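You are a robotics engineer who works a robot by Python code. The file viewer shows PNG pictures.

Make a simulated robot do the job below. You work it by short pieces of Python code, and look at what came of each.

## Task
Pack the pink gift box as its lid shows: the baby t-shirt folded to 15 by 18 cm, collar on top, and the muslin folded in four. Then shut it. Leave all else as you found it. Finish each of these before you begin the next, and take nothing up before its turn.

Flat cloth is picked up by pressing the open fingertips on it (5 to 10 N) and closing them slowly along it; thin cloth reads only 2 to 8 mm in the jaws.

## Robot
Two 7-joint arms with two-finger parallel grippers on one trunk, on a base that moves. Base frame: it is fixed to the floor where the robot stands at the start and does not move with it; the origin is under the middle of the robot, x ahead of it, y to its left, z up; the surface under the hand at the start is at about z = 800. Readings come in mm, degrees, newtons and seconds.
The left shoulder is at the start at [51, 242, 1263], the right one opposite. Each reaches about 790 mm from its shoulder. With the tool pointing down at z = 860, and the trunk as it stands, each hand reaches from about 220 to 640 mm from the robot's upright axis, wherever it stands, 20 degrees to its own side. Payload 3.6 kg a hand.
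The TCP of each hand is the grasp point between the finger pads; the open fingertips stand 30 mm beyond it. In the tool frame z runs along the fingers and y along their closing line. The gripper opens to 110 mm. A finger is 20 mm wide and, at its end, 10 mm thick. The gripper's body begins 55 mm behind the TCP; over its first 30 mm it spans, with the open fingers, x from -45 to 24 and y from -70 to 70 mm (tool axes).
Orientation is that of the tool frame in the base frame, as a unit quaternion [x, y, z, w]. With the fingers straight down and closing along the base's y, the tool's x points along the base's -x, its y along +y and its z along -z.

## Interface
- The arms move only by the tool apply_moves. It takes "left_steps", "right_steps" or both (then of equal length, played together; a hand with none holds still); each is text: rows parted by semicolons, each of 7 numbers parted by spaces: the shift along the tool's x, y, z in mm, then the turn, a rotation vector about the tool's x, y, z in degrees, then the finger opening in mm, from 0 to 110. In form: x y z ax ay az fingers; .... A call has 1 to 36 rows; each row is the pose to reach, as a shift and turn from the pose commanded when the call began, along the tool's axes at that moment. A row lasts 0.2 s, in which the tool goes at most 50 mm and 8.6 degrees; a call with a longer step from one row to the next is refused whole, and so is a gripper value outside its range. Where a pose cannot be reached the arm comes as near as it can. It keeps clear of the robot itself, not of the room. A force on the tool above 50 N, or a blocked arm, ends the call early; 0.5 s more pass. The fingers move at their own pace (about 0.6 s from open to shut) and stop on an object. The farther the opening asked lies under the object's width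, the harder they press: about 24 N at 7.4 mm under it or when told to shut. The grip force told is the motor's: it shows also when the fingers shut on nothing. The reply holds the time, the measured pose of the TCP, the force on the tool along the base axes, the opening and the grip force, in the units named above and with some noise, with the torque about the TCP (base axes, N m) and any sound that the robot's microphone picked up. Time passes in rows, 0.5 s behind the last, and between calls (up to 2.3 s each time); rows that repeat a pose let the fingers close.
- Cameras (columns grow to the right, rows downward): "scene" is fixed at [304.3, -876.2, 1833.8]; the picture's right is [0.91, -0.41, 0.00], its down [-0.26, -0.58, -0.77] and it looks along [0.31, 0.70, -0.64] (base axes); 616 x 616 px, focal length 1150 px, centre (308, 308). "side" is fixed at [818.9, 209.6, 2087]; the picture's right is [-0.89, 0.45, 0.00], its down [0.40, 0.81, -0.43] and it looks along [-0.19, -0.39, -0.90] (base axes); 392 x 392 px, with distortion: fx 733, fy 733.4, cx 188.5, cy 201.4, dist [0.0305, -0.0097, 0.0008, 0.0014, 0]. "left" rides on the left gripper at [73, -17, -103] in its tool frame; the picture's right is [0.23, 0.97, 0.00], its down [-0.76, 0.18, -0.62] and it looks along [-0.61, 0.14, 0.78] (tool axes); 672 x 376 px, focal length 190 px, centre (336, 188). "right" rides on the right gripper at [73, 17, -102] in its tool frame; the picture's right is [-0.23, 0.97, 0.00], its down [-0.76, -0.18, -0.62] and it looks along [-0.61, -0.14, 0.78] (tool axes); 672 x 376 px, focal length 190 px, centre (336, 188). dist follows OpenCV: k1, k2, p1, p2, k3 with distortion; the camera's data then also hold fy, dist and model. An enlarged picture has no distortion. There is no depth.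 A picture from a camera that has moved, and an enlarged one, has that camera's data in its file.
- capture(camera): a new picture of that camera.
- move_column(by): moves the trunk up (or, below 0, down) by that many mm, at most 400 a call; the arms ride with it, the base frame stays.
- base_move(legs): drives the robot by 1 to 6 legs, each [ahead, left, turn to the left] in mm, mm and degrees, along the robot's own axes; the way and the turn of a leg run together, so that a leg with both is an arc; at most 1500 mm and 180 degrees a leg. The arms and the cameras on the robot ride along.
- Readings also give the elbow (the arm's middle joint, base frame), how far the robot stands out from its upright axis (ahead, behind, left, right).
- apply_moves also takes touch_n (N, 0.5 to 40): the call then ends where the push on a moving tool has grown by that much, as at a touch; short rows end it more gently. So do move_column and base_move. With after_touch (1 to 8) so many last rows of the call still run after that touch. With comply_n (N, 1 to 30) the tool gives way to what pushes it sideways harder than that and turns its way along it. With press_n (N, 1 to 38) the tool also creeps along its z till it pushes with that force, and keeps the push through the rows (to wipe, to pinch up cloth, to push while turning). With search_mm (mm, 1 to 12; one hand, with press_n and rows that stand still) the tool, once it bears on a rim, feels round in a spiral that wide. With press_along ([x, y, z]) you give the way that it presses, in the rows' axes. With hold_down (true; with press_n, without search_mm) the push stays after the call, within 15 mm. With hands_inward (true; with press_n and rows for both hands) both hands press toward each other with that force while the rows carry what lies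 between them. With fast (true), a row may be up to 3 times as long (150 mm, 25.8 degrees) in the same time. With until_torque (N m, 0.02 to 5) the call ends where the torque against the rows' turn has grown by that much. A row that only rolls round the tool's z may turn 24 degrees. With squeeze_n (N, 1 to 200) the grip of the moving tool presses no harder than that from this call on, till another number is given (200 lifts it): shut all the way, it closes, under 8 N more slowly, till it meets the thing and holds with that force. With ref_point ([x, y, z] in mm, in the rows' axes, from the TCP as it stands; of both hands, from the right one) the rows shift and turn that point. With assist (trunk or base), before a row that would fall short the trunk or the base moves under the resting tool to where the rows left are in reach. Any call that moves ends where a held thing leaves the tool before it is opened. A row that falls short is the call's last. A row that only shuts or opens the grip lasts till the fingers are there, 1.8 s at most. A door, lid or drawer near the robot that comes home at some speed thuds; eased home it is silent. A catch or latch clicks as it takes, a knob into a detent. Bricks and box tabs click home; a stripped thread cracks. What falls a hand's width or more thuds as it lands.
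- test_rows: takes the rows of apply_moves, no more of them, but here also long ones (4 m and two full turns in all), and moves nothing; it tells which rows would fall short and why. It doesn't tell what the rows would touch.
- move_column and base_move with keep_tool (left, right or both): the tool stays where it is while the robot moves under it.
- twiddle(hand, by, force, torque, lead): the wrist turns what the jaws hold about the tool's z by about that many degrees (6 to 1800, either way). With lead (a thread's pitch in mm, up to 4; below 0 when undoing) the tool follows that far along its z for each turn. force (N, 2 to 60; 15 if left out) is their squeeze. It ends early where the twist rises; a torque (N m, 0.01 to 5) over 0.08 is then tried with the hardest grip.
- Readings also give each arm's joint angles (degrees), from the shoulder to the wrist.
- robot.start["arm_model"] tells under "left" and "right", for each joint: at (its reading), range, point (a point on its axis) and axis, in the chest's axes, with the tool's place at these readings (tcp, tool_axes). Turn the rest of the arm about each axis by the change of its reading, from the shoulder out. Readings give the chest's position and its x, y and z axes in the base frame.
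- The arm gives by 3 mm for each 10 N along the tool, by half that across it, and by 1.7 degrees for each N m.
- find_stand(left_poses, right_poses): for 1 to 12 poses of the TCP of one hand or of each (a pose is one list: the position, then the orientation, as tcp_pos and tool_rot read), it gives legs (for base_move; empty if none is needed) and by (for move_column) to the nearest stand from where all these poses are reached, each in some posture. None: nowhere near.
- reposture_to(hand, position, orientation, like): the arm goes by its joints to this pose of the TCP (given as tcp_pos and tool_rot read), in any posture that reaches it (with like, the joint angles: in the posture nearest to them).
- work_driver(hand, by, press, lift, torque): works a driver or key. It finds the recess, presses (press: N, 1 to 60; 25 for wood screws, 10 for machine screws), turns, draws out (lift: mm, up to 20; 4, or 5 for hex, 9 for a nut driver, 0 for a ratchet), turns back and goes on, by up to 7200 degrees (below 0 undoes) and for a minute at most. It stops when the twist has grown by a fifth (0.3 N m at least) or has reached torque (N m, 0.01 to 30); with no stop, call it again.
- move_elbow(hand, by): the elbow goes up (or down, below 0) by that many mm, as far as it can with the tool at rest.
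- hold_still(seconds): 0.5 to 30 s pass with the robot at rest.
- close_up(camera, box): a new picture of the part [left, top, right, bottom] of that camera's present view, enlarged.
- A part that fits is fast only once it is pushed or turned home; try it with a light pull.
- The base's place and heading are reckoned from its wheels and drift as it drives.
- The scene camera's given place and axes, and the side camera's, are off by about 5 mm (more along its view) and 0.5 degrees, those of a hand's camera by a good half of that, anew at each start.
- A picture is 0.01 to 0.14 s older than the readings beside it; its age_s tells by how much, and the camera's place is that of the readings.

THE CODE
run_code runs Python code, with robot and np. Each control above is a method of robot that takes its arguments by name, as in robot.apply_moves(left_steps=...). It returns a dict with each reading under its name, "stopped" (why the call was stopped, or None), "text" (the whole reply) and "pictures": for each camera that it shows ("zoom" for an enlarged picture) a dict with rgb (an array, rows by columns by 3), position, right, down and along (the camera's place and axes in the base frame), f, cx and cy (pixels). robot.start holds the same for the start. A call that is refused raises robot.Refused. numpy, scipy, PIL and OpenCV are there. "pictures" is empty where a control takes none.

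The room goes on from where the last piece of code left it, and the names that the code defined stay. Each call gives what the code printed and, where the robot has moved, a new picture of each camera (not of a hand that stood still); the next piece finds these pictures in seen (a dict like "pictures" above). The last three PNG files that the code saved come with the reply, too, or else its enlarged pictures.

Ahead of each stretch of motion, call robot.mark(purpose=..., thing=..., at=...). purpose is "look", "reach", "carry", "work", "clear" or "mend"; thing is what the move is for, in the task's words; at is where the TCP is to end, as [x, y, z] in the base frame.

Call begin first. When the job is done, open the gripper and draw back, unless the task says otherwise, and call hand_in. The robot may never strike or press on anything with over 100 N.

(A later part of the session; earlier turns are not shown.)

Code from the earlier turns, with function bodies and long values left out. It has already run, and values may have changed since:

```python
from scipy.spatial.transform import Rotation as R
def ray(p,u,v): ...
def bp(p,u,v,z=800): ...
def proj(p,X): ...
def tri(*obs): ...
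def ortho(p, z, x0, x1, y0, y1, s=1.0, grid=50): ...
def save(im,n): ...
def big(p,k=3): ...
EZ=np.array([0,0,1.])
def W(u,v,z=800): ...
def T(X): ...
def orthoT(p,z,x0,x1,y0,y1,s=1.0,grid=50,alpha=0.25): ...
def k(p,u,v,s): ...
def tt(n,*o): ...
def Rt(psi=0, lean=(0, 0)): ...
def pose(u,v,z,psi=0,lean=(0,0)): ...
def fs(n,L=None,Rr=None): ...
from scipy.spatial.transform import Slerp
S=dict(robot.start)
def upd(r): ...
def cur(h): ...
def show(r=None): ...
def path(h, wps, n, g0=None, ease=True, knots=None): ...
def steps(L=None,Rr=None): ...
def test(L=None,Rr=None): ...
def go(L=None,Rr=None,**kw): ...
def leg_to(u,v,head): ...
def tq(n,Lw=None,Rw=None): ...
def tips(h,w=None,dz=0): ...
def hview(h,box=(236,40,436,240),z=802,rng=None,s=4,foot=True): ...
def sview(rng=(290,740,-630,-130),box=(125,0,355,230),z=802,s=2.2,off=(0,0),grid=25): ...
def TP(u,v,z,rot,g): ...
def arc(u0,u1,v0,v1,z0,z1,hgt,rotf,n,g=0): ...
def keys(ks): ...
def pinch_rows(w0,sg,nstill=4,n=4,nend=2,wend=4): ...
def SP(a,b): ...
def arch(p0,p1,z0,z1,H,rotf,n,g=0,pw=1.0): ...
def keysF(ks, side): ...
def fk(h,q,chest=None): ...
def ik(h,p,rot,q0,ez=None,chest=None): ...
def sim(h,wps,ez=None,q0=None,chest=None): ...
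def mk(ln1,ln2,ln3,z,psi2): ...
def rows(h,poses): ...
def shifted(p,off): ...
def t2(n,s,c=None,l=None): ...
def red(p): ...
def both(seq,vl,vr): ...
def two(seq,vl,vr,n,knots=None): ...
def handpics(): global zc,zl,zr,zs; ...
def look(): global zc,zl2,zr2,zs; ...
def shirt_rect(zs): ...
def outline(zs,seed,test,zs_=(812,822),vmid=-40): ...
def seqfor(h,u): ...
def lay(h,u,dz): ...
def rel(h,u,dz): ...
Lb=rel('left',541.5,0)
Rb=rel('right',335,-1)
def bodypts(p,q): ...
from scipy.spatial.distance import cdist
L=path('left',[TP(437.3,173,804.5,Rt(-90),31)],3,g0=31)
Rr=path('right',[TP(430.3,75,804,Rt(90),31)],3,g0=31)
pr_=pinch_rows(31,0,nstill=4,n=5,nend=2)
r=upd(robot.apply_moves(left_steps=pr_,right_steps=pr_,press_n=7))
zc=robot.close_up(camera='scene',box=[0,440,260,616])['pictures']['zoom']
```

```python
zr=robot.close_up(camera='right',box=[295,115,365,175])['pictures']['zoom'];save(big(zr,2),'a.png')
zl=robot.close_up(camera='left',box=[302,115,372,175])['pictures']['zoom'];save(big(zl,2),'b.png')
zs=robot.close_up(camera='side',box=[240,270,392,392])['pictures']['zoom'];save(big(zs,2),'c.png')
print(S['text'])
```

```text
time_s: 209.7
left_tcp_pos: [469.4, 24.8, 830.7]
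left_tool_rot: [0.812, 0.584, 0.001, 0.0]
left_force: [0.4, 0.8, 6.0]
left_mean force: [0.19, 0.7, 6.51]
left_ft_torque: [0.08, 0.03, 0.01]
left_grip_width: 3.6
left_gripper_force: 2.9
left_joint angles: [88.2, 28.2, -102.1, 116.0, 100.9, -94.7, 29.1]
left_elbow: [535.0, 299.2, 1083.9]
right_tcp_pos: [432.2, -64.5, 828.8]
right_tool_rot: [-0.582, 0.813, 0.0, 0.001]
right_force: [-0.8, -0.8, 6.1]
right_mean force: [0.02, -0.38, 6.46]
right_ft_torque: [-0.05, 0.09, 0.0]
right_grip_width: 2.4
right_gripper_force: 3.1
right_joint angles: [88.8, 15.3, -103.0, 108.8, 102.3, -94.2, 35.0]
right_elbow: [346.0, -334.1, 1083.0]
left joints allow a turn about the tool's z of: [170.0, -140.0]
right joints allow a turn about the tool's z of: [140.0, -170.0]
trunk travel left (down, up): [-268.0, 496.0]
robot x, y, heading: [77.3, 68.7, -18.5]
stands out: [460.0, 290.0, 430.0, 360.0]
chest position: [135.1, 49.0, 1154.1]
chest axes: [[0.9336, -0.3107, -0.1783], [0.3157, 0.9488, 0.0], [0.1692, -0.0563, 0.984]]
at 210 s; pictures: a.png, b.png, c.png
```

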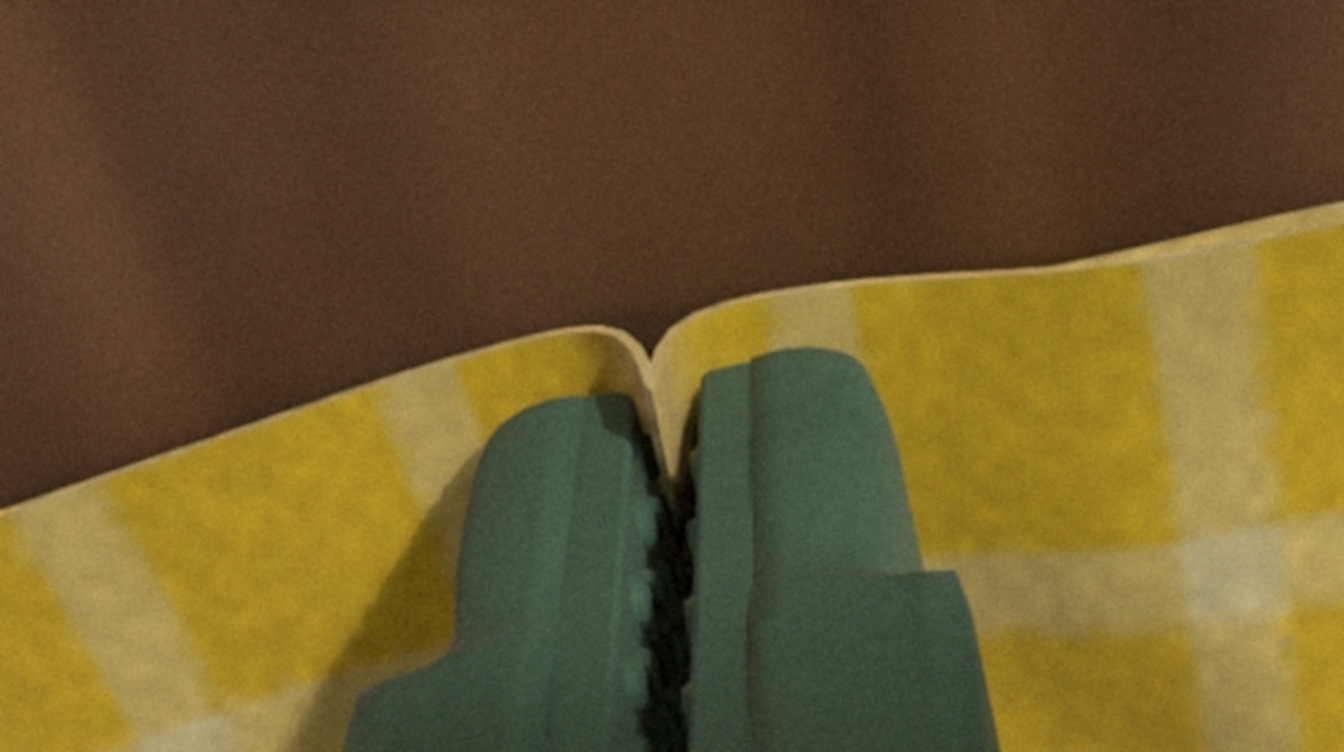

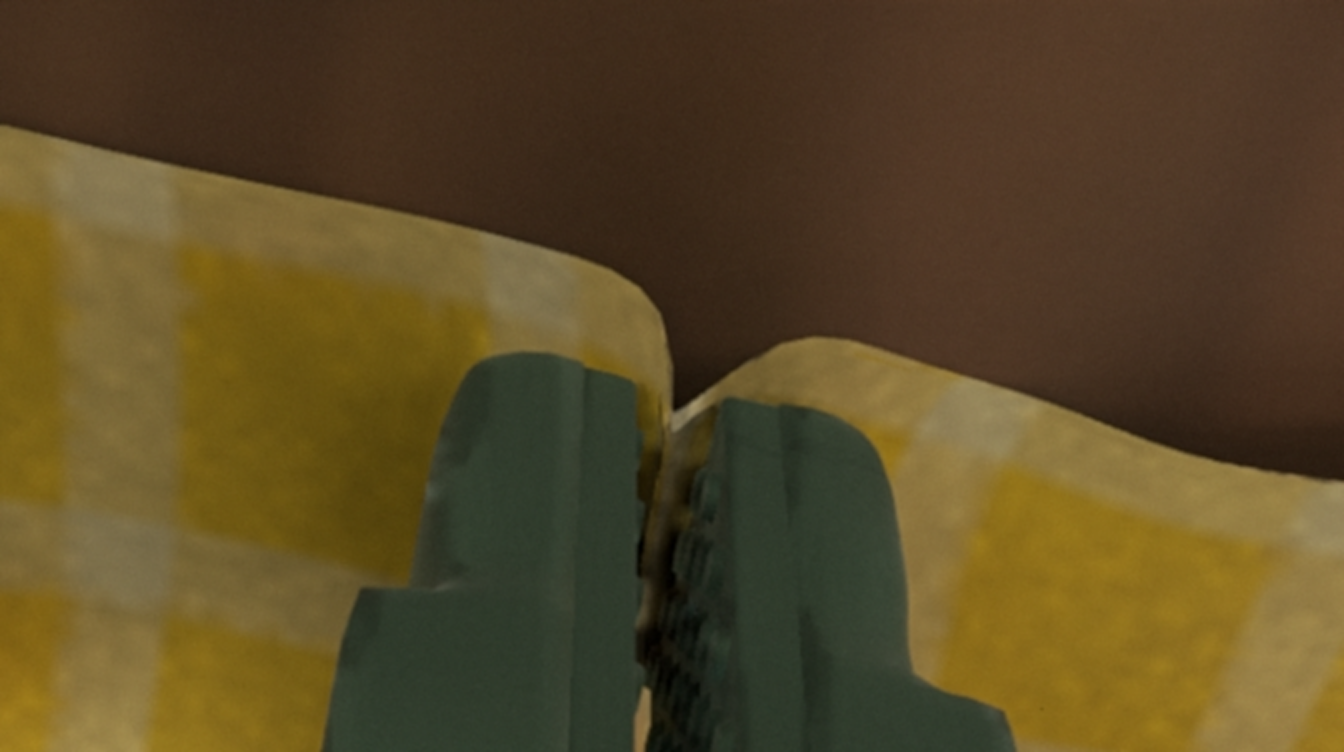

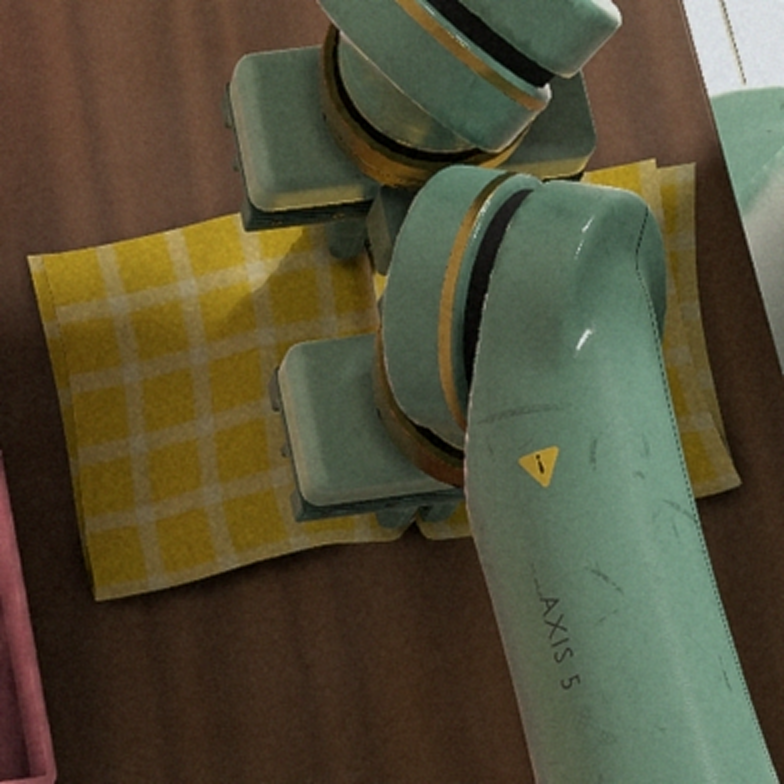

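```python
robot.mark(purpose='work',thing='muslin',at=W(470,190,980).tolist())
L=keys([(0,437.3,172.5,798.7,-90,0,0,0),(1,437.3,172.7,800,-90,0,0,0),(1,437.3,173,804,-90,0,0,0),(3,437.3,173.5,826,-90,0,0,0)])
Rr=keys([(0,430.3,76,796.8,90,0,0,0),(1,430.3,75.7,798,90,0,0,0),(1,430.3,75.5,802,90,0,0,0),(3,430.3,75.5,824,90,0,0,0)])
go(L,Rr)
zr=robot.close_up(camera='right',box=[255,95,405,185])['pictures']['zoom'];save(big(zr,2),'a.png')
save(hview('left',box=(156,40,516,240),z=802,rng=(295,575,50,210),s=3),'b.png')
save(hview('right',box=(156,40,516,240),z=802,rng=(295,575,40,200),s=3),'c.png')
```

```text
left T [437.2 173.8 853.4] tip [437.2 173.8 823.4] z [-0. -0. -1.] psi -90.1 F [0.0, -0.8, -0.6] w 1.8 g 24.0 q [91, 29, -101, 118, 105, -96, 30] el [ 414.5  457.1 1100. ]
right T [429.8  75.  851.4] tip [429.9  75.  821.4] z [ 0.  0. -1.] psi 90.2 F [0.2, 0.5, 0.2] w 1.8 g 24.2 q [92, 16, -102, 111, 106, -95, 36] el [ 437.  -209.  1099.9]
t 211.2 base [77.3, 68.7, -18.5] out [460.0, 290.0, 430.0, 360.0] chest [ 113.5   89.4 1153.9]
at 211 s; pictures: scene, right, left, side, a.png, b.png, c.png
```

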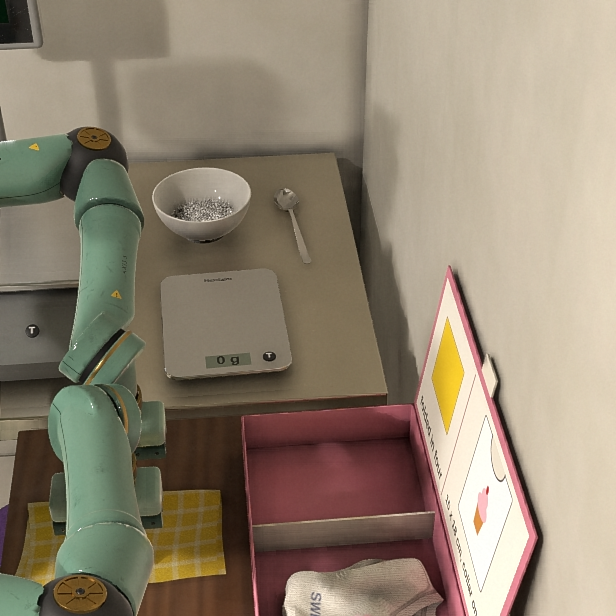

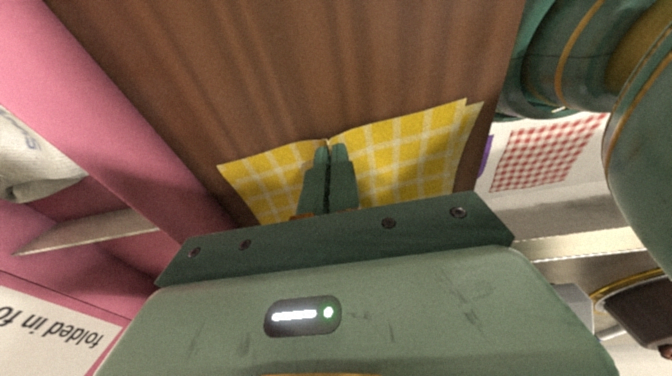

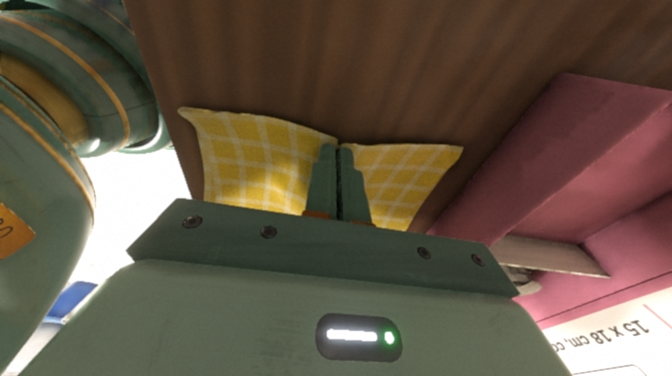

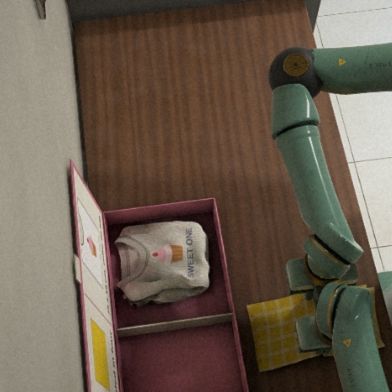

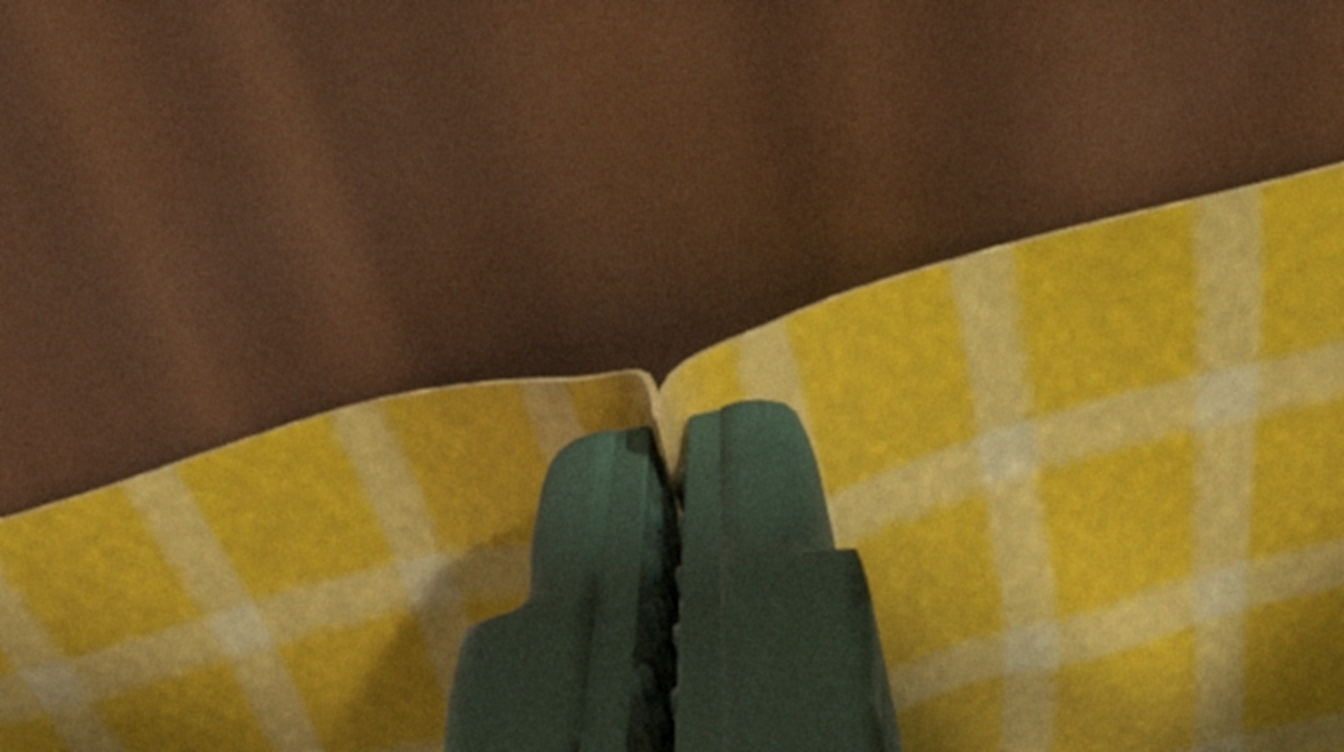

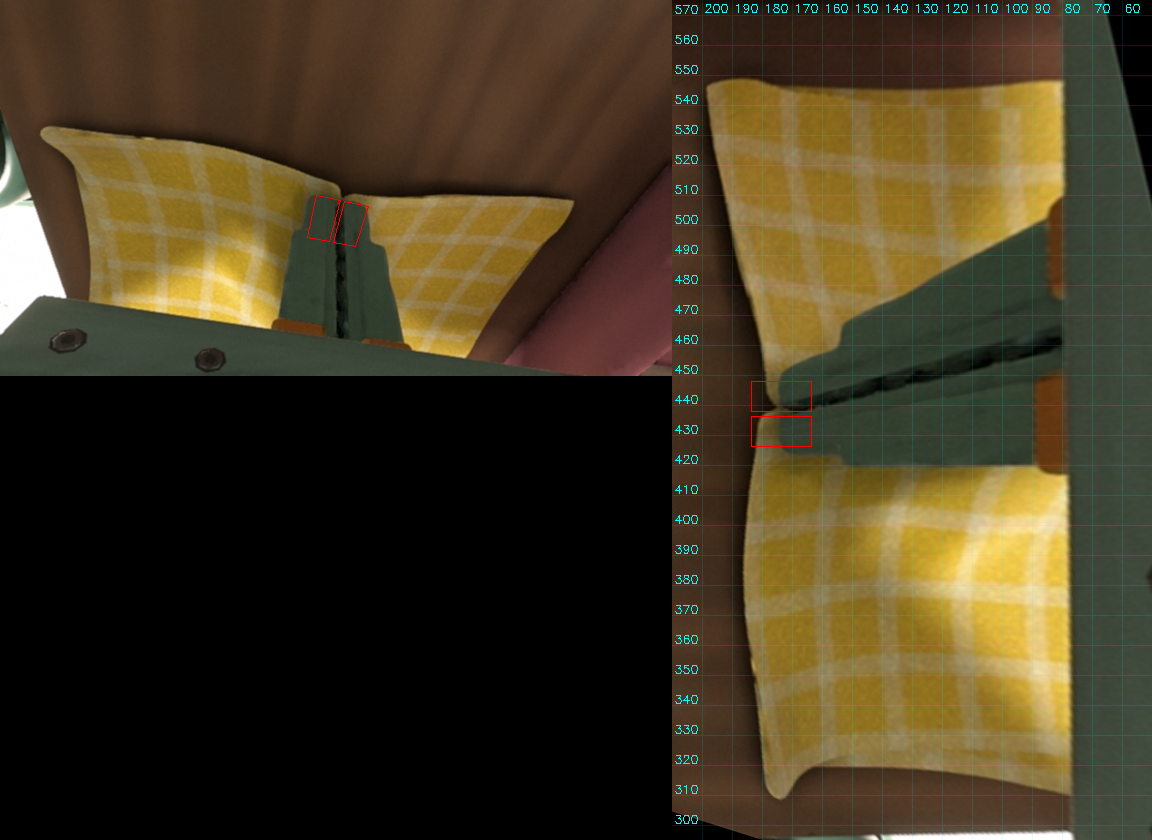

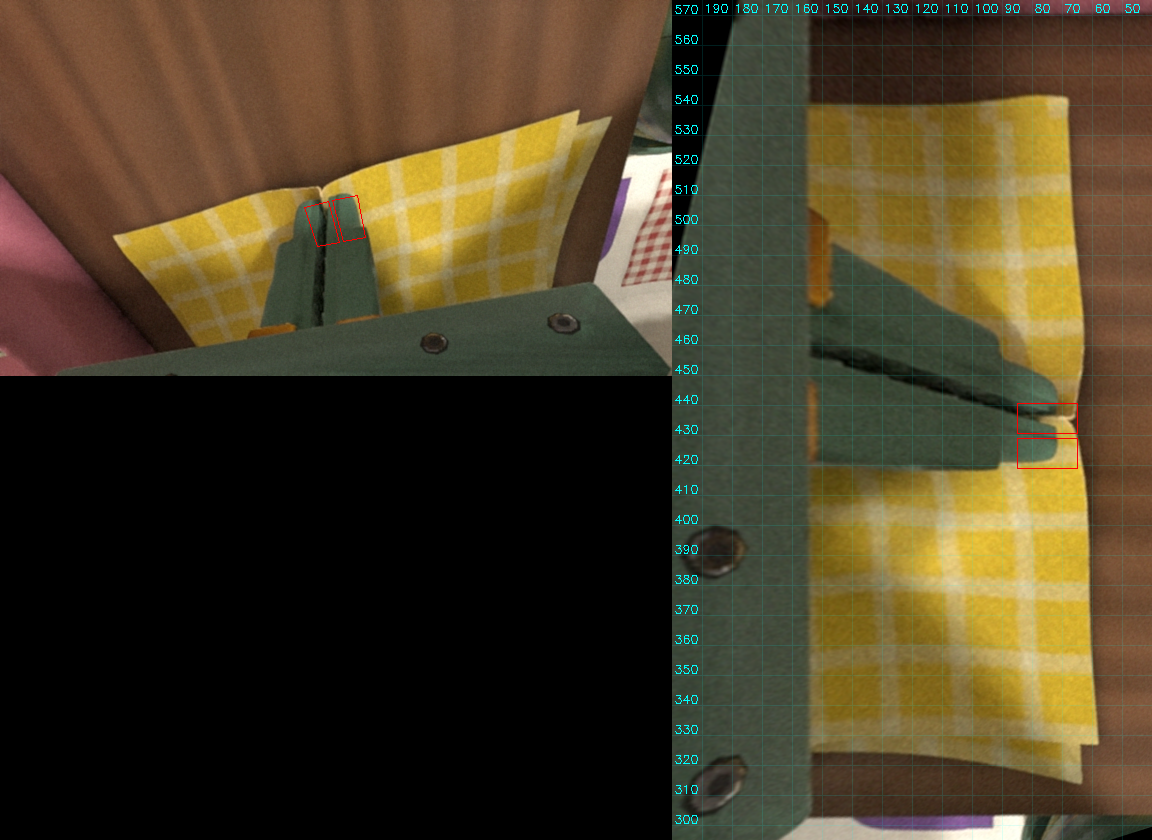

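```python
def pair(seq):
    # seq: (u,vmid,z,lean,g)
    return ([TP(u+3.5,v+49,z,Rt(-90,(ln,0)),g) for u,v,z,ln,g in seq],[TP(u-3.5,v-49,z-2,Rt(90,(ln,0)),g) for u,v,z,ln,g in seq])
for u,ln in ((775,-25),(775,-30),(775,-35),(765,-25),(765,-30),(755,-25)):
    a,b=pair([(434,130,930,0,0),(540,165,988,-8,0),(620,177,988,-14,0),(u,177,938,ln,0),(u-20,177,918,ln,0),(u-75,177,880,-20,0),(u-138,177,812,-15,0)])
    tq((u,ln),a,b)
```

```text
(775, -25) -> right hand would fall short: row 4 (row 4: joint 2 at its end (1 is at the shoulder); short by 16.0 mm and 1.0 degrees; another posture of the arm reaches the last pose; with assist the robot looks for a place from which the rows are in reach)
(775, -30) -> every row is in reach
(775, -35) -> every row is in reach
(765, -25) -> every row is in reach
(765, -30) -> every row is in reach
(755, -25) -> every row is in reach
at 211 s; pictures: scene, side
```

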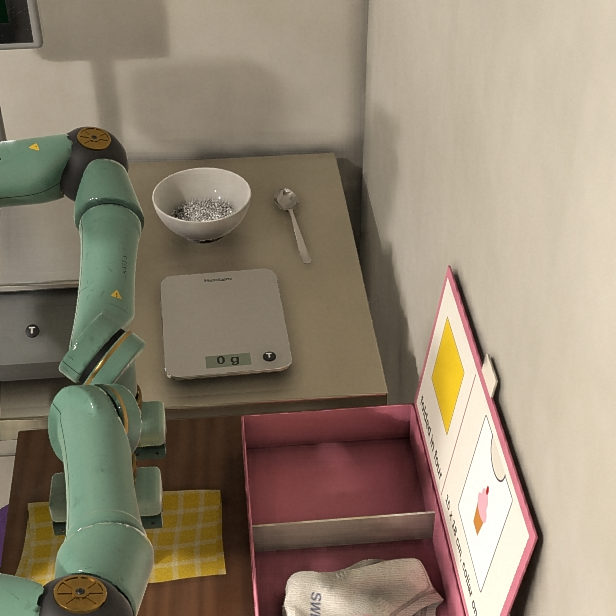

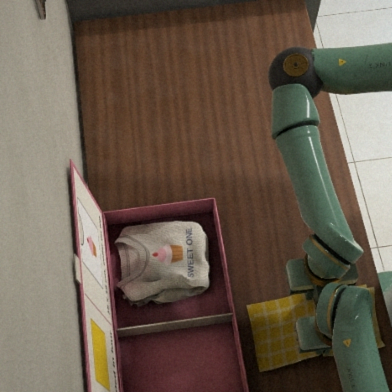

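```python
a,b=pair([(434,125,880,0,0),(440,130,932,0,0),(475,152,975,-4,0),(525,170,988,-7,0)])
L=path('left',a,16,g0=0);Rr=path('right',b,16,g0=0)
r=test(L,Rr)
if 'every row' in r['text']:
    robot.mark(purpose='carry',thing='muslin',at=L[-1][0].tolist())
    go(L,Rr)
    zl=robot.close_up(camera='left',box=[236,40,536,260])['pictures']['zoom']
    zr=robot.close_up(camera='right',box=[136,40,436,260])['pictures']['zoom']
    save(big(zl,2),'a.png');save(big(zr,2),'b.png')
    zc=robot.close_up(camera='scene',box=[100,376,340,616])['pictures']['zoom'];save(zc['rgb'],'c.png')
```

```text
TEST: every row is in reach
left T [ 525.3  219.3 1016.8] tip [528.8 219.4 987. ] z [ 0.12  0.   -0.99] psi -89.8 F [-0.1, -0.8, -0.4] w 1.8 g 23.9 q [112, 36, -93, 110, 127, -107, 19] el [ 398.5  488.9 1202.1]
right T [ 518.8  121.7 1015.5] tip [522.4 121.7 985.7] z [ 0.12 -0.   -0.99] psi 90.0 F [-0.2, -0.3, 0.2] w 1.8 g 23.9 q [111, 7, -92, 92, 128, -106, 29] el [ 441.3 -162.3 1207.1]
t 214.9 base [77.3, 68.7, -18.5] out [530.0, 290.0, 460.0, 310.0] chest [ 113.8   89.5 1153.4]
at 216 s; pictures: scene, right, left, side, a.png, b.png, c.png
```

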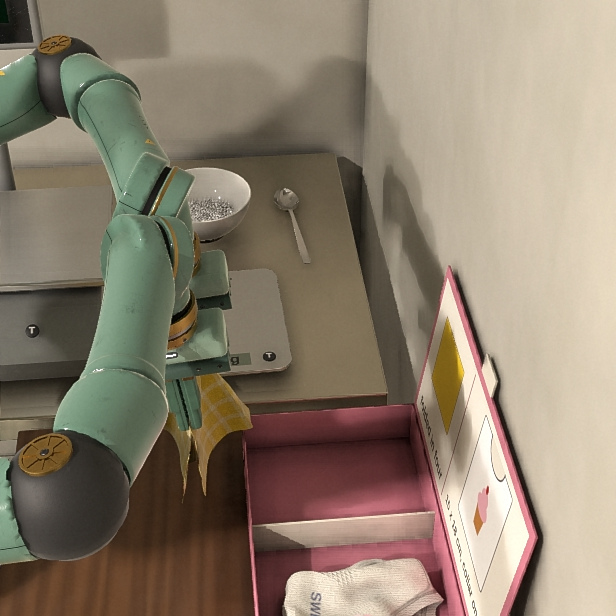

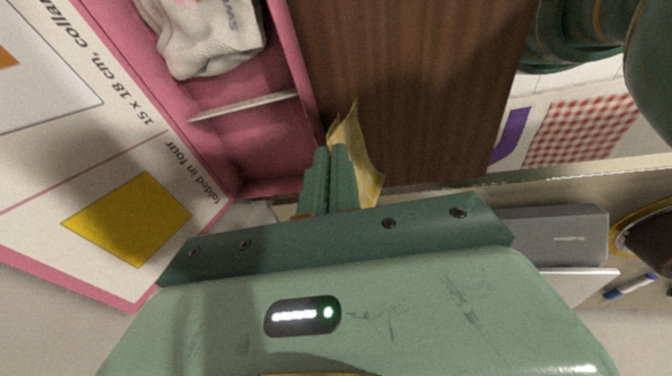

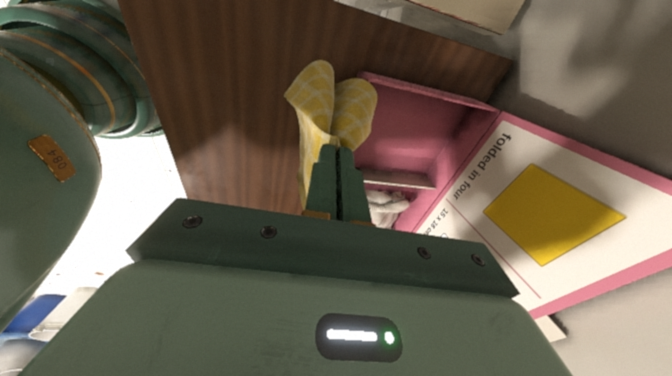

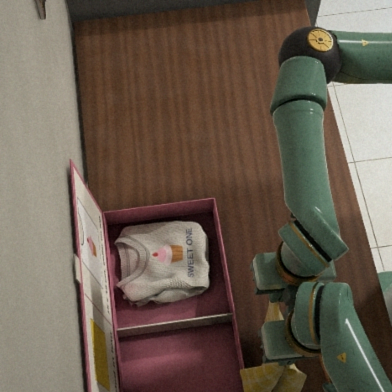

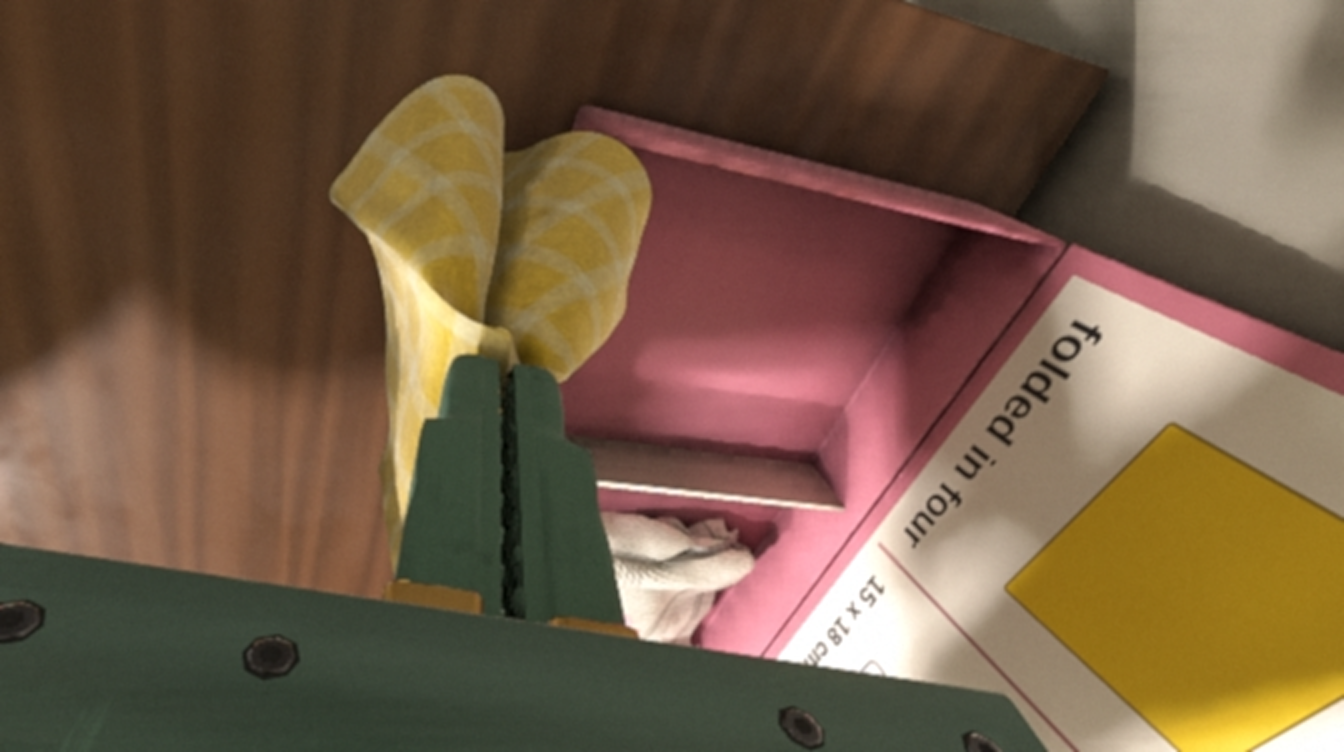

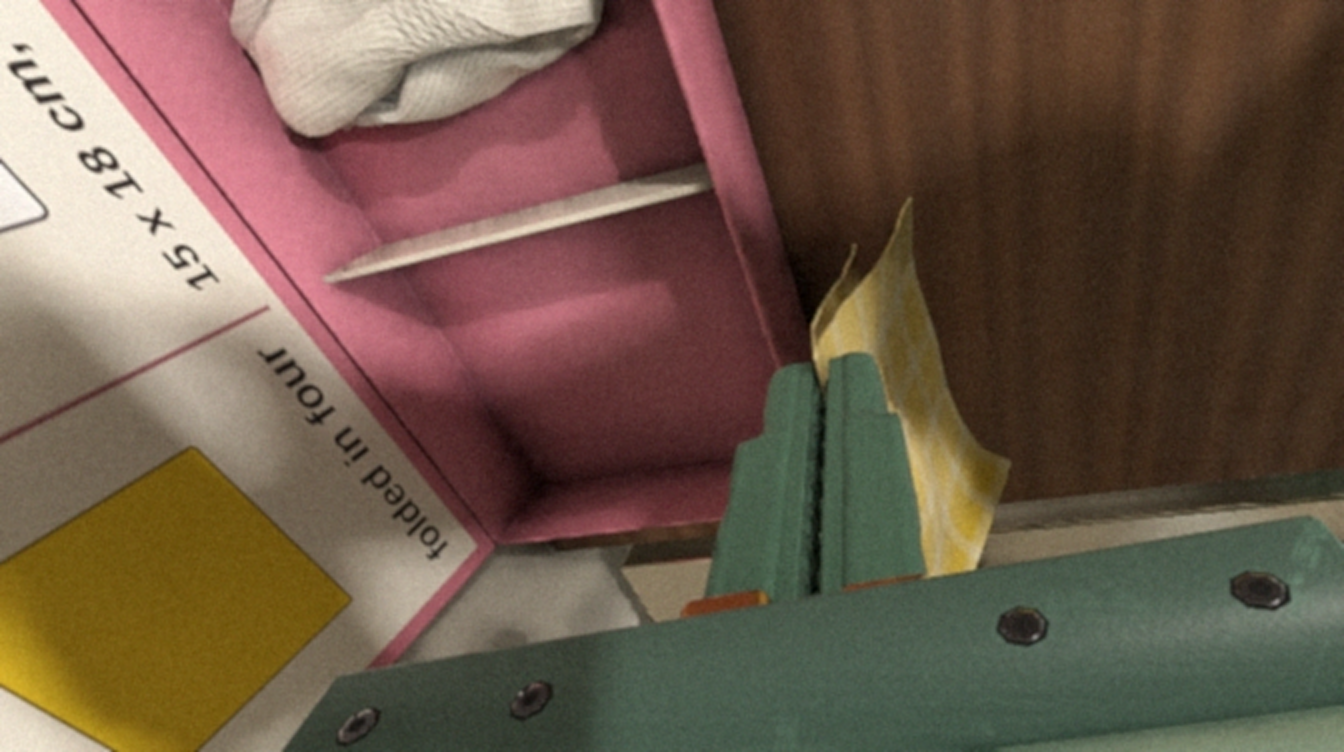

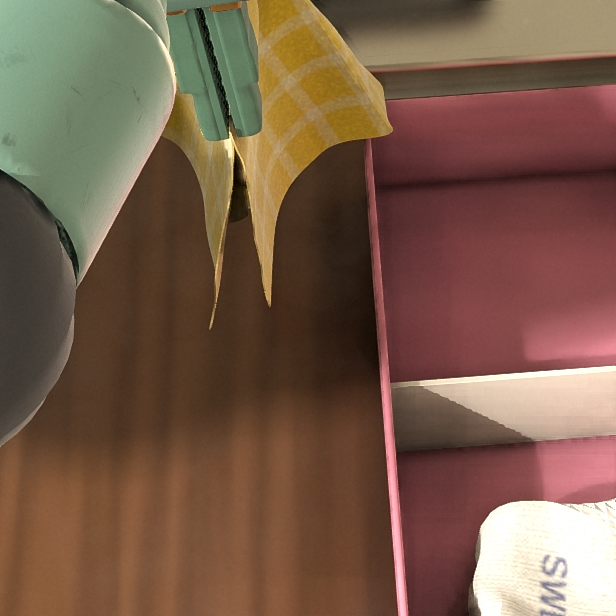

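```python
zc=robot.close_up(camera='scene',box=[140,365,280,505])['pictures']['zoom'];save(big(zc,2),'a.png')
zs=robot.close_up(camera='side',box=[225,292,325,392])['pictures']['zoom'];save(big(zs,2),'b.png')
zl=robot.close_up(camera='left',box=[260,45,400,215])['pictures']['zoom']
zr=robot.close_up(camera='right',box=[290,85,410,215])['pictures']['zoom']
save(np.hstack([big(zl,2)[:,300:1050],big(zr,2)[:,300:1050]]),'c.png')
```

```text
at 216 s; pictures: a.png, b.png, c.png
```

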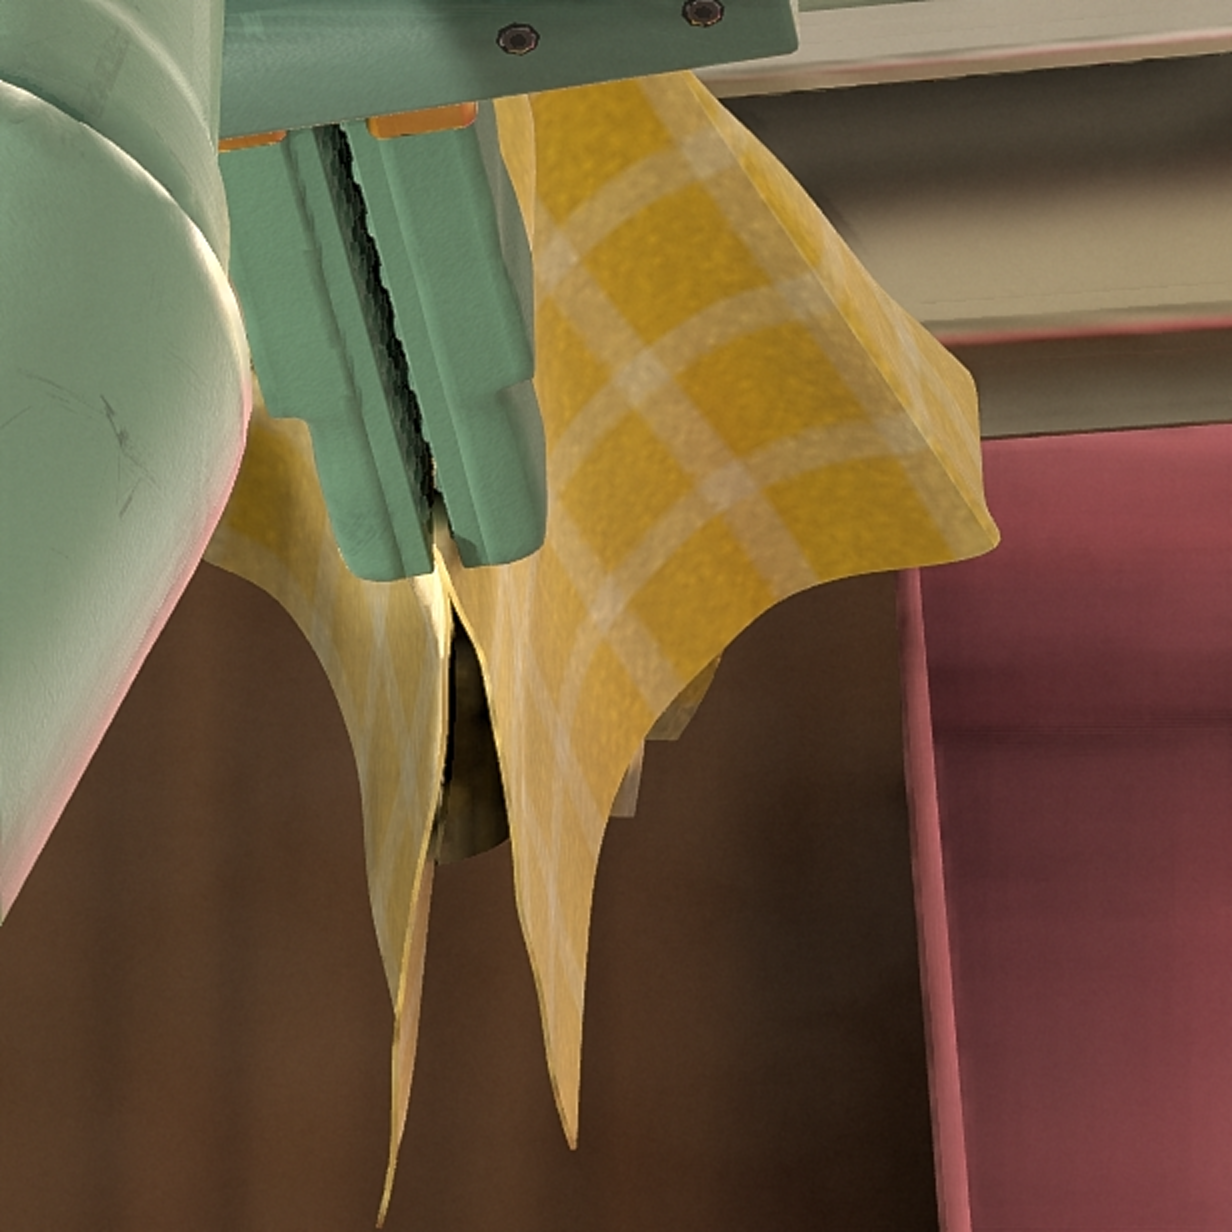

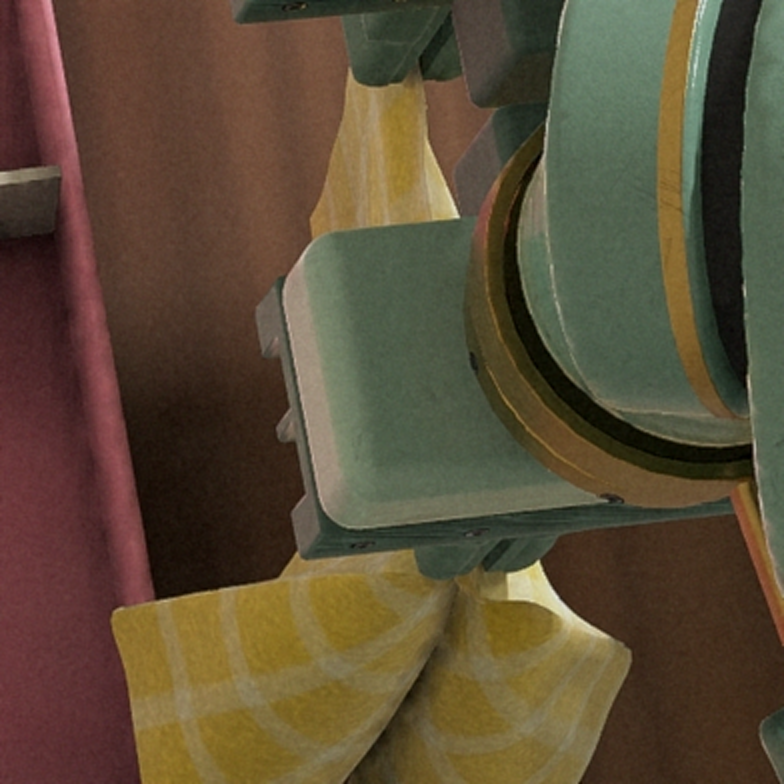

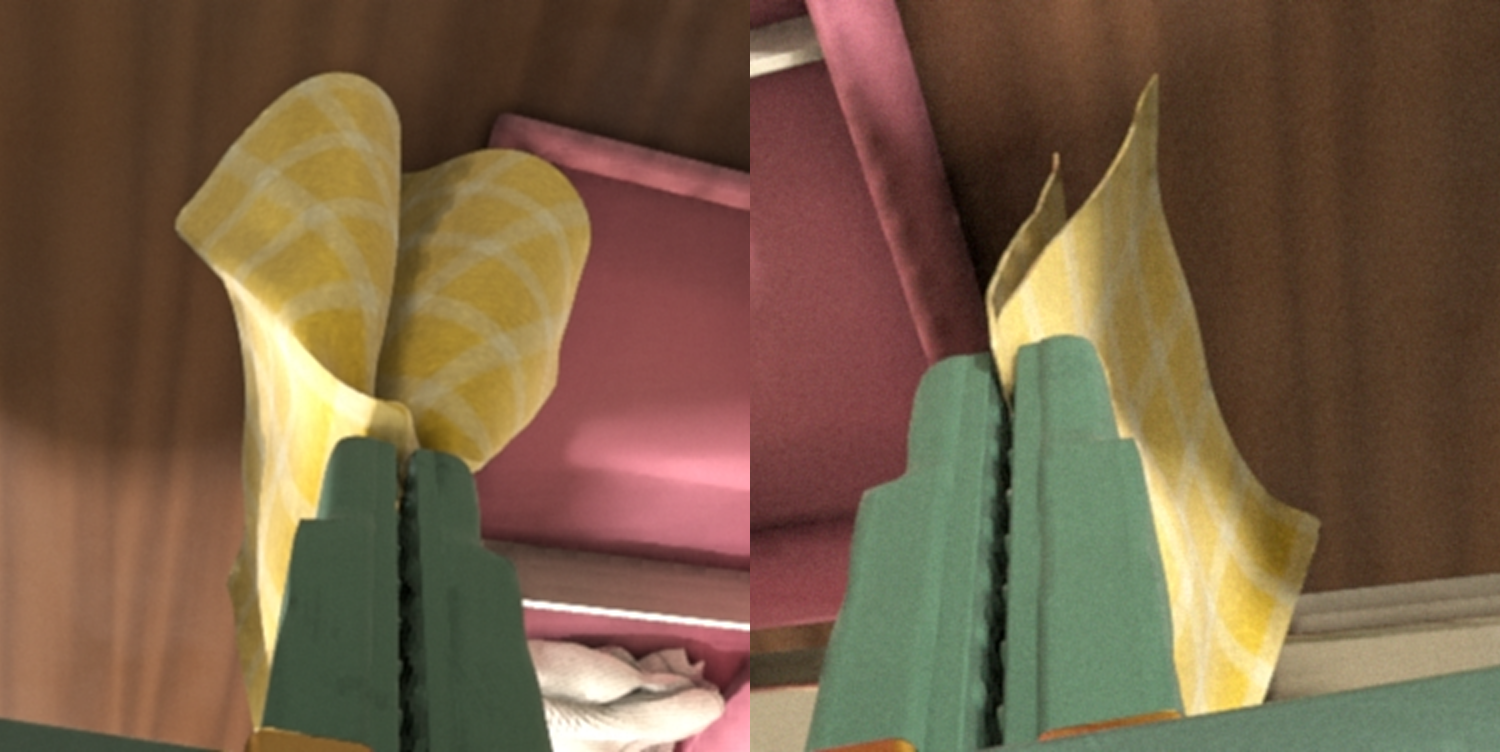

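```python
def RH(az,pitch):
    # left hand pointing to azimuth az (0=+u, -90=-v), pitched down by pitch; camera underneath
    return R.from_rotvec(np.radians(az+90)*EZ)*Rt(-90,(0,90-pitch))
print('right');sim('right',[TP(520,60,1050,Rt(50,(-7,0)),0),TP(520,0,1100,Rt(0,(-7,0)),0),TP(520,-20,1110,Rt(-40,(-7,0)),0),TP(520,-20,1110,Rt(-40,(-10,-20)),0),TP(560,-20,1110,Rt(-45,(-10,-30)),0)])
print('left');sim('left',[TP(520,220,1030,Rt(-90,(-7,20)),0),TP(500,150,1010,RH(-75,45),0),TP(480,60,1000,RH(-65,15),0),TP(505,0,1000,RH(-60,0),0),TP(505,0,1000,RH(-45,0),0)])
Rw=[TP(520,60,1050,Rt(50,(-7,0)),0),TP(520,0,1100,Rt(0,(-7,0)),0),TP(520,-20,1110,Rt(-40,(-10,-20)),0),TP(520,-20,1110,Rt(-40,(-10,-20)),0)]
Lw=[TP(520,220,1030,Rt(-90,(-7,20)),0),TP(500,150,1010,RH(-75,45),0),TP(480,60,1000,RH(-65,15),0),TP(505,0,1000,RH(-60,0),0)]
tq('both',Lw,Rw)
```

```text
right
[ 516.3   60.  1079.8] [ 126   17  -99   99  139 -102   61] err 0.0 elbow [ 411.7 -217.6 1278. ]
[ 516.3   -0.  1129.8] [ 141   25 -110  101  149  -96   98] err 0.0 elbow [ 362.1 -257.5 1336.3]
[ 516.3  -20.  1139.8] [ 151   24 -121  102  153  -89  128] err 0.0 elbow [ 332.6 -257.7 1367.5]
[ 514.9  -30.2 1137.7] [ 146   40 -116  111  145  -73  121] err 0.0 elbow [ 319.8 -334.  1324.1]
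[ 555.   -34.9 1135.5] [ 139   43 -114  103  147  -68  114] err 0.0 elbow [ 332.1 -346.6 1294.2]
left
[ 516.4  230.2 1058. ] [107  48 -82 115 129 -95   6] err 0.0 elbow [ 359.5  545.4 1179.5]
[ 494.5  170.5 1031.2] [ 91  52 -76 125 109 -63  13] err 0.0 elbow [ 343.3  561.5 1121.3]
[ 467.8   86.3 1007.8] [ 48  39 -55 135  53 -46  29] err 0.0 elbow [303.1 510.  957.2]
[ 490.   26. 1000.] [ 35  22 -52 124  32 -33  21] err 0.0 elbow [273.7 428.  887.6]
[ 483.8   21.2 1000. ] [ 20   8 -47 128  11 -45  25] err 0.0 elbow [203.7 352.4 845.7]
both -> every row is in reach
at 216 s; pictures: scene, side
```

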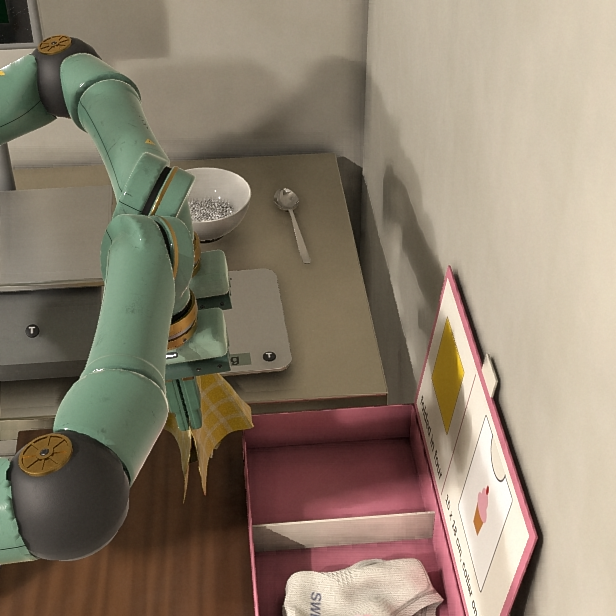

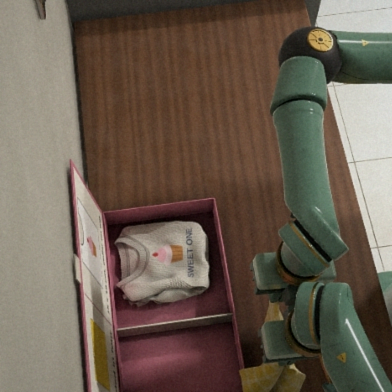

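```python
print(robot.start['chest position'],robot.start['chest axes'],robot.start['robot x, y, heading'])
x,y,h=S['robot x, y, heading'];Rz=R.from_rotvec(np.radians(h)*EZ).as_matrix()
CH=(Rz@np.array(robot.start['chest position'])+[x,y,0],Rz@np.array(robot.start['chest axes']).T)
print(T(CH[0]))
def interp(wps,n=4):
    out=[]
    for a,b in zip(wps[:-1],wps[1:]):
        sl=Slerp([0,1],R.concatenate([a[1],b[1]]))
        for i in range(1,n+1): out.append((a[0]+(b[0]-a[0])*i/n,sl(i/n),0))
    return out
def sim2(h,wps,chest=None,q0=None,n=4):
    q=np.array(S[h+'_joint angles'] if q0 is None else q0,float)
    for i,w in enumerate([wps[0]]+interp(wps,n)):
        q,e,pts=ik(h,w[0],w[1],q,None,chest)
        if i%n==0: print(T(w[0]+30*w[1].as_matrix()[:,2]),q.round().astype(int),'err %.1f'%e,'elbow',T(pts[3]))
    return q
print('right');qr=sim2('right',[TP(522,122,1096,Rt(90,(-7,0)),0),TP(505,60,1120,Rt(30,(-7,-10)),0),TP(500,30,1140,Rt(-30,(-7,-25)),0),TP(500,20,1150,Rt(-90,(0,-45)),0),TP(520,60,1140,Rt(-90,(-10,-45)),0),TP(600,110,1120,Rt(-70,(-15,-35)),0)],CH)
print('left');ql=sim2('left',[TP(529,219,1097,Rt(-90,(-7,0)),0),TP(520,230,1090,Rt(-90,(0,35)),0),TP(500,150,1050,RH(-85,15),0),TP(500,60,1040,RH(-85,10),0),TP(500,60,1040,RH(-85,0),0),TP(520,140,1080,RH(-90,45),0),TP(600,215,1120,Rt(-90,(-15,10)),0)],CH)
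```

```text
[31.9, -0.1, 1264.0] [[0.9962, 0.0, -0.0875], [0.0, 1.0, 0.0001], [0.0875, -0.0001, 0.9962]] [-2.9, -0.5, -0.0]
[  83.4   89.6 1264. ]
right
[ 522.  122. 1096.] [ 105    6  -93   85  127 -106   23] err 0.0 elbow [ 411.6 -155.1 1315.3]
[ 505.   60. 1120.] [113  24 -99 103 127 -88  74] err 0.0 elbow [ 386.2 -252.  1351. ]
[ 500.   30. 1140.] [ 118   38 -104  111  128  -68  118] err 0.0 elbow [ 347.6 -322.3 1358.5]
[ 500.   20. 1150.] [ 116   47 -109  108  148  -55  148] err 0.0 elbow [ 322.8 -362.3 1336.7]
[ 520.   60. 1140.] [ 118   41 -113  111  130  -38  154] err 0.0 elbow [ 339.3 -337.7 1350.6]
[ 600.  110. 1120.] [ 114   23 -112   90  125  -45  140] err 0.0 elbow [ 387.3 -249.7 1349.9]
left
[ 529.  219. 1097.] [ 106   33  -94  103  126 -106   13] err 0.0 elbow [ 374.8  478.9 1311.8]
[ 520.  230. 1090.] [ 86  52 -77 103 133 -83 -18] err 0.0 elbow [ 316.4  559.2 1236.5]
[ 500.  150. 1050.] [ 49  50 -59 105 140 -47 -58] err 0.0 elbow [ 266.6  555.4 1116.9]
[ 500.   60. 1040.] [ 49  37 -63 102 131 -37 -59] err 0.0 elbow [ 296.6  498.8 1082. ]
[ 500.   60. 1040.] [ 39  32 -53  97 142 -44 -73] err 0.0 elbow [ 270.4  478.  1042.1]
[ 520.  140. 1080.] [ 82  43 -77 103 126 -68 -20] err 0.0 elbow [ 344.4  524.5 1212.4]
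[ 600.  215. 1120.] [104  35 -90  94 117 -93  -2] err 0.0 elbow [ 372.7  485.2 1303.4]
at 216 s; pictures: none, as the robot has not moved
```

```python
robot.mark(purpose='mend',thing='muslin',at=W(525,219,1127).tolist())
r=upd(robot.move_column(by=110));show(r)
pl0=T(cur('left')[0]+30*cur('left')[1].as_matrix()[:,2]);pr0=T(cur('right')[0]+30*cur('right')[1].as_matrix()[:,2])
L=keys([(0,*pl0,-90,-7,0,0),(2,*pl0,-90,-7,0,24)])
Rr=keys([(0,*pr0,90,-7,0,0),(2,*pr0,90,-7,0,0)])
L+=path('left',[TP(524,245,1112,Rt(-90,(-5,12)),35),TP(512,240,1095,Rt(-90,(0,40)),50),TP(500,175,1050,RH(-88,15),70)],28,g0=24,knots=[0.2,0.55,1],ease=False)
Rr+=path('right',[TP(514,75,1108,Rt(75,(-7,-3)),0),TP(505,40,1128,Rt(0,(-5,-18)),0),TP(500,20,1145,Rt(-90,(0,-45)),0)],28,g0=0,knots=[0.14,0.52,1],ease=False)
def maxstep(h,P):
    p,q=cur(h);m=[0,0]
    for a in P:
        m=[max(m[0],np.linalg.norm(a[0]-p)),max(m[1],np.degrees((q.inv()*a[1]).magnitude()))];p,q=a[0],a[1]
    return np.round(m,1)
print(maxstep('left',L),maxstep('right',Rr),[round(cdist(bodypts(a[0],a[1]),bodypts(b[0],b[1])).min()) for a,b in zip(L,Rr)])
r=test(L,Rr)
```

```text
left T [ 526.2  219.8 1126. ] tip [ 529.8  219.9 1096.2] z [ 0.12  0.   -0.99] psi -89.8 F [0.2, -0.4, -0.6] w 1.8 g 24.3 q [108, 33, -97, 103, 126, -103, 12] el [ 370.6  477.3 1319.9]
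right T [ 518.3  121.7 1124.1] tip [ 522.   121.6 1094.3] z [ 0.13 -0.   -0.99] psi 90.0 F [0.2, -0.1, 0.2] w 1.8 g 23.8 q [108, 6, -97, 85, 128, -102, 20] el [ 407.  -153.9 1328.1]
t 218.2 base [77.3, 68.7, -18.5] out [530.0, 290.0, 450.0, 310.0] chest [  81.5   89.4 1262.4]
[9.5 2.9] [15.2  7.3] [10, 10, 29, 48, 65, 77, 84, 91, 97, 105, 114, 124, 135, 147, 160, 174, 184, 192, 200, 209, 217, 226, 235, 244, 252, 261, 269, 277, 284, 287]
TEST: every row is in reach
at 218 s; pictures: scene, right, left, side
```

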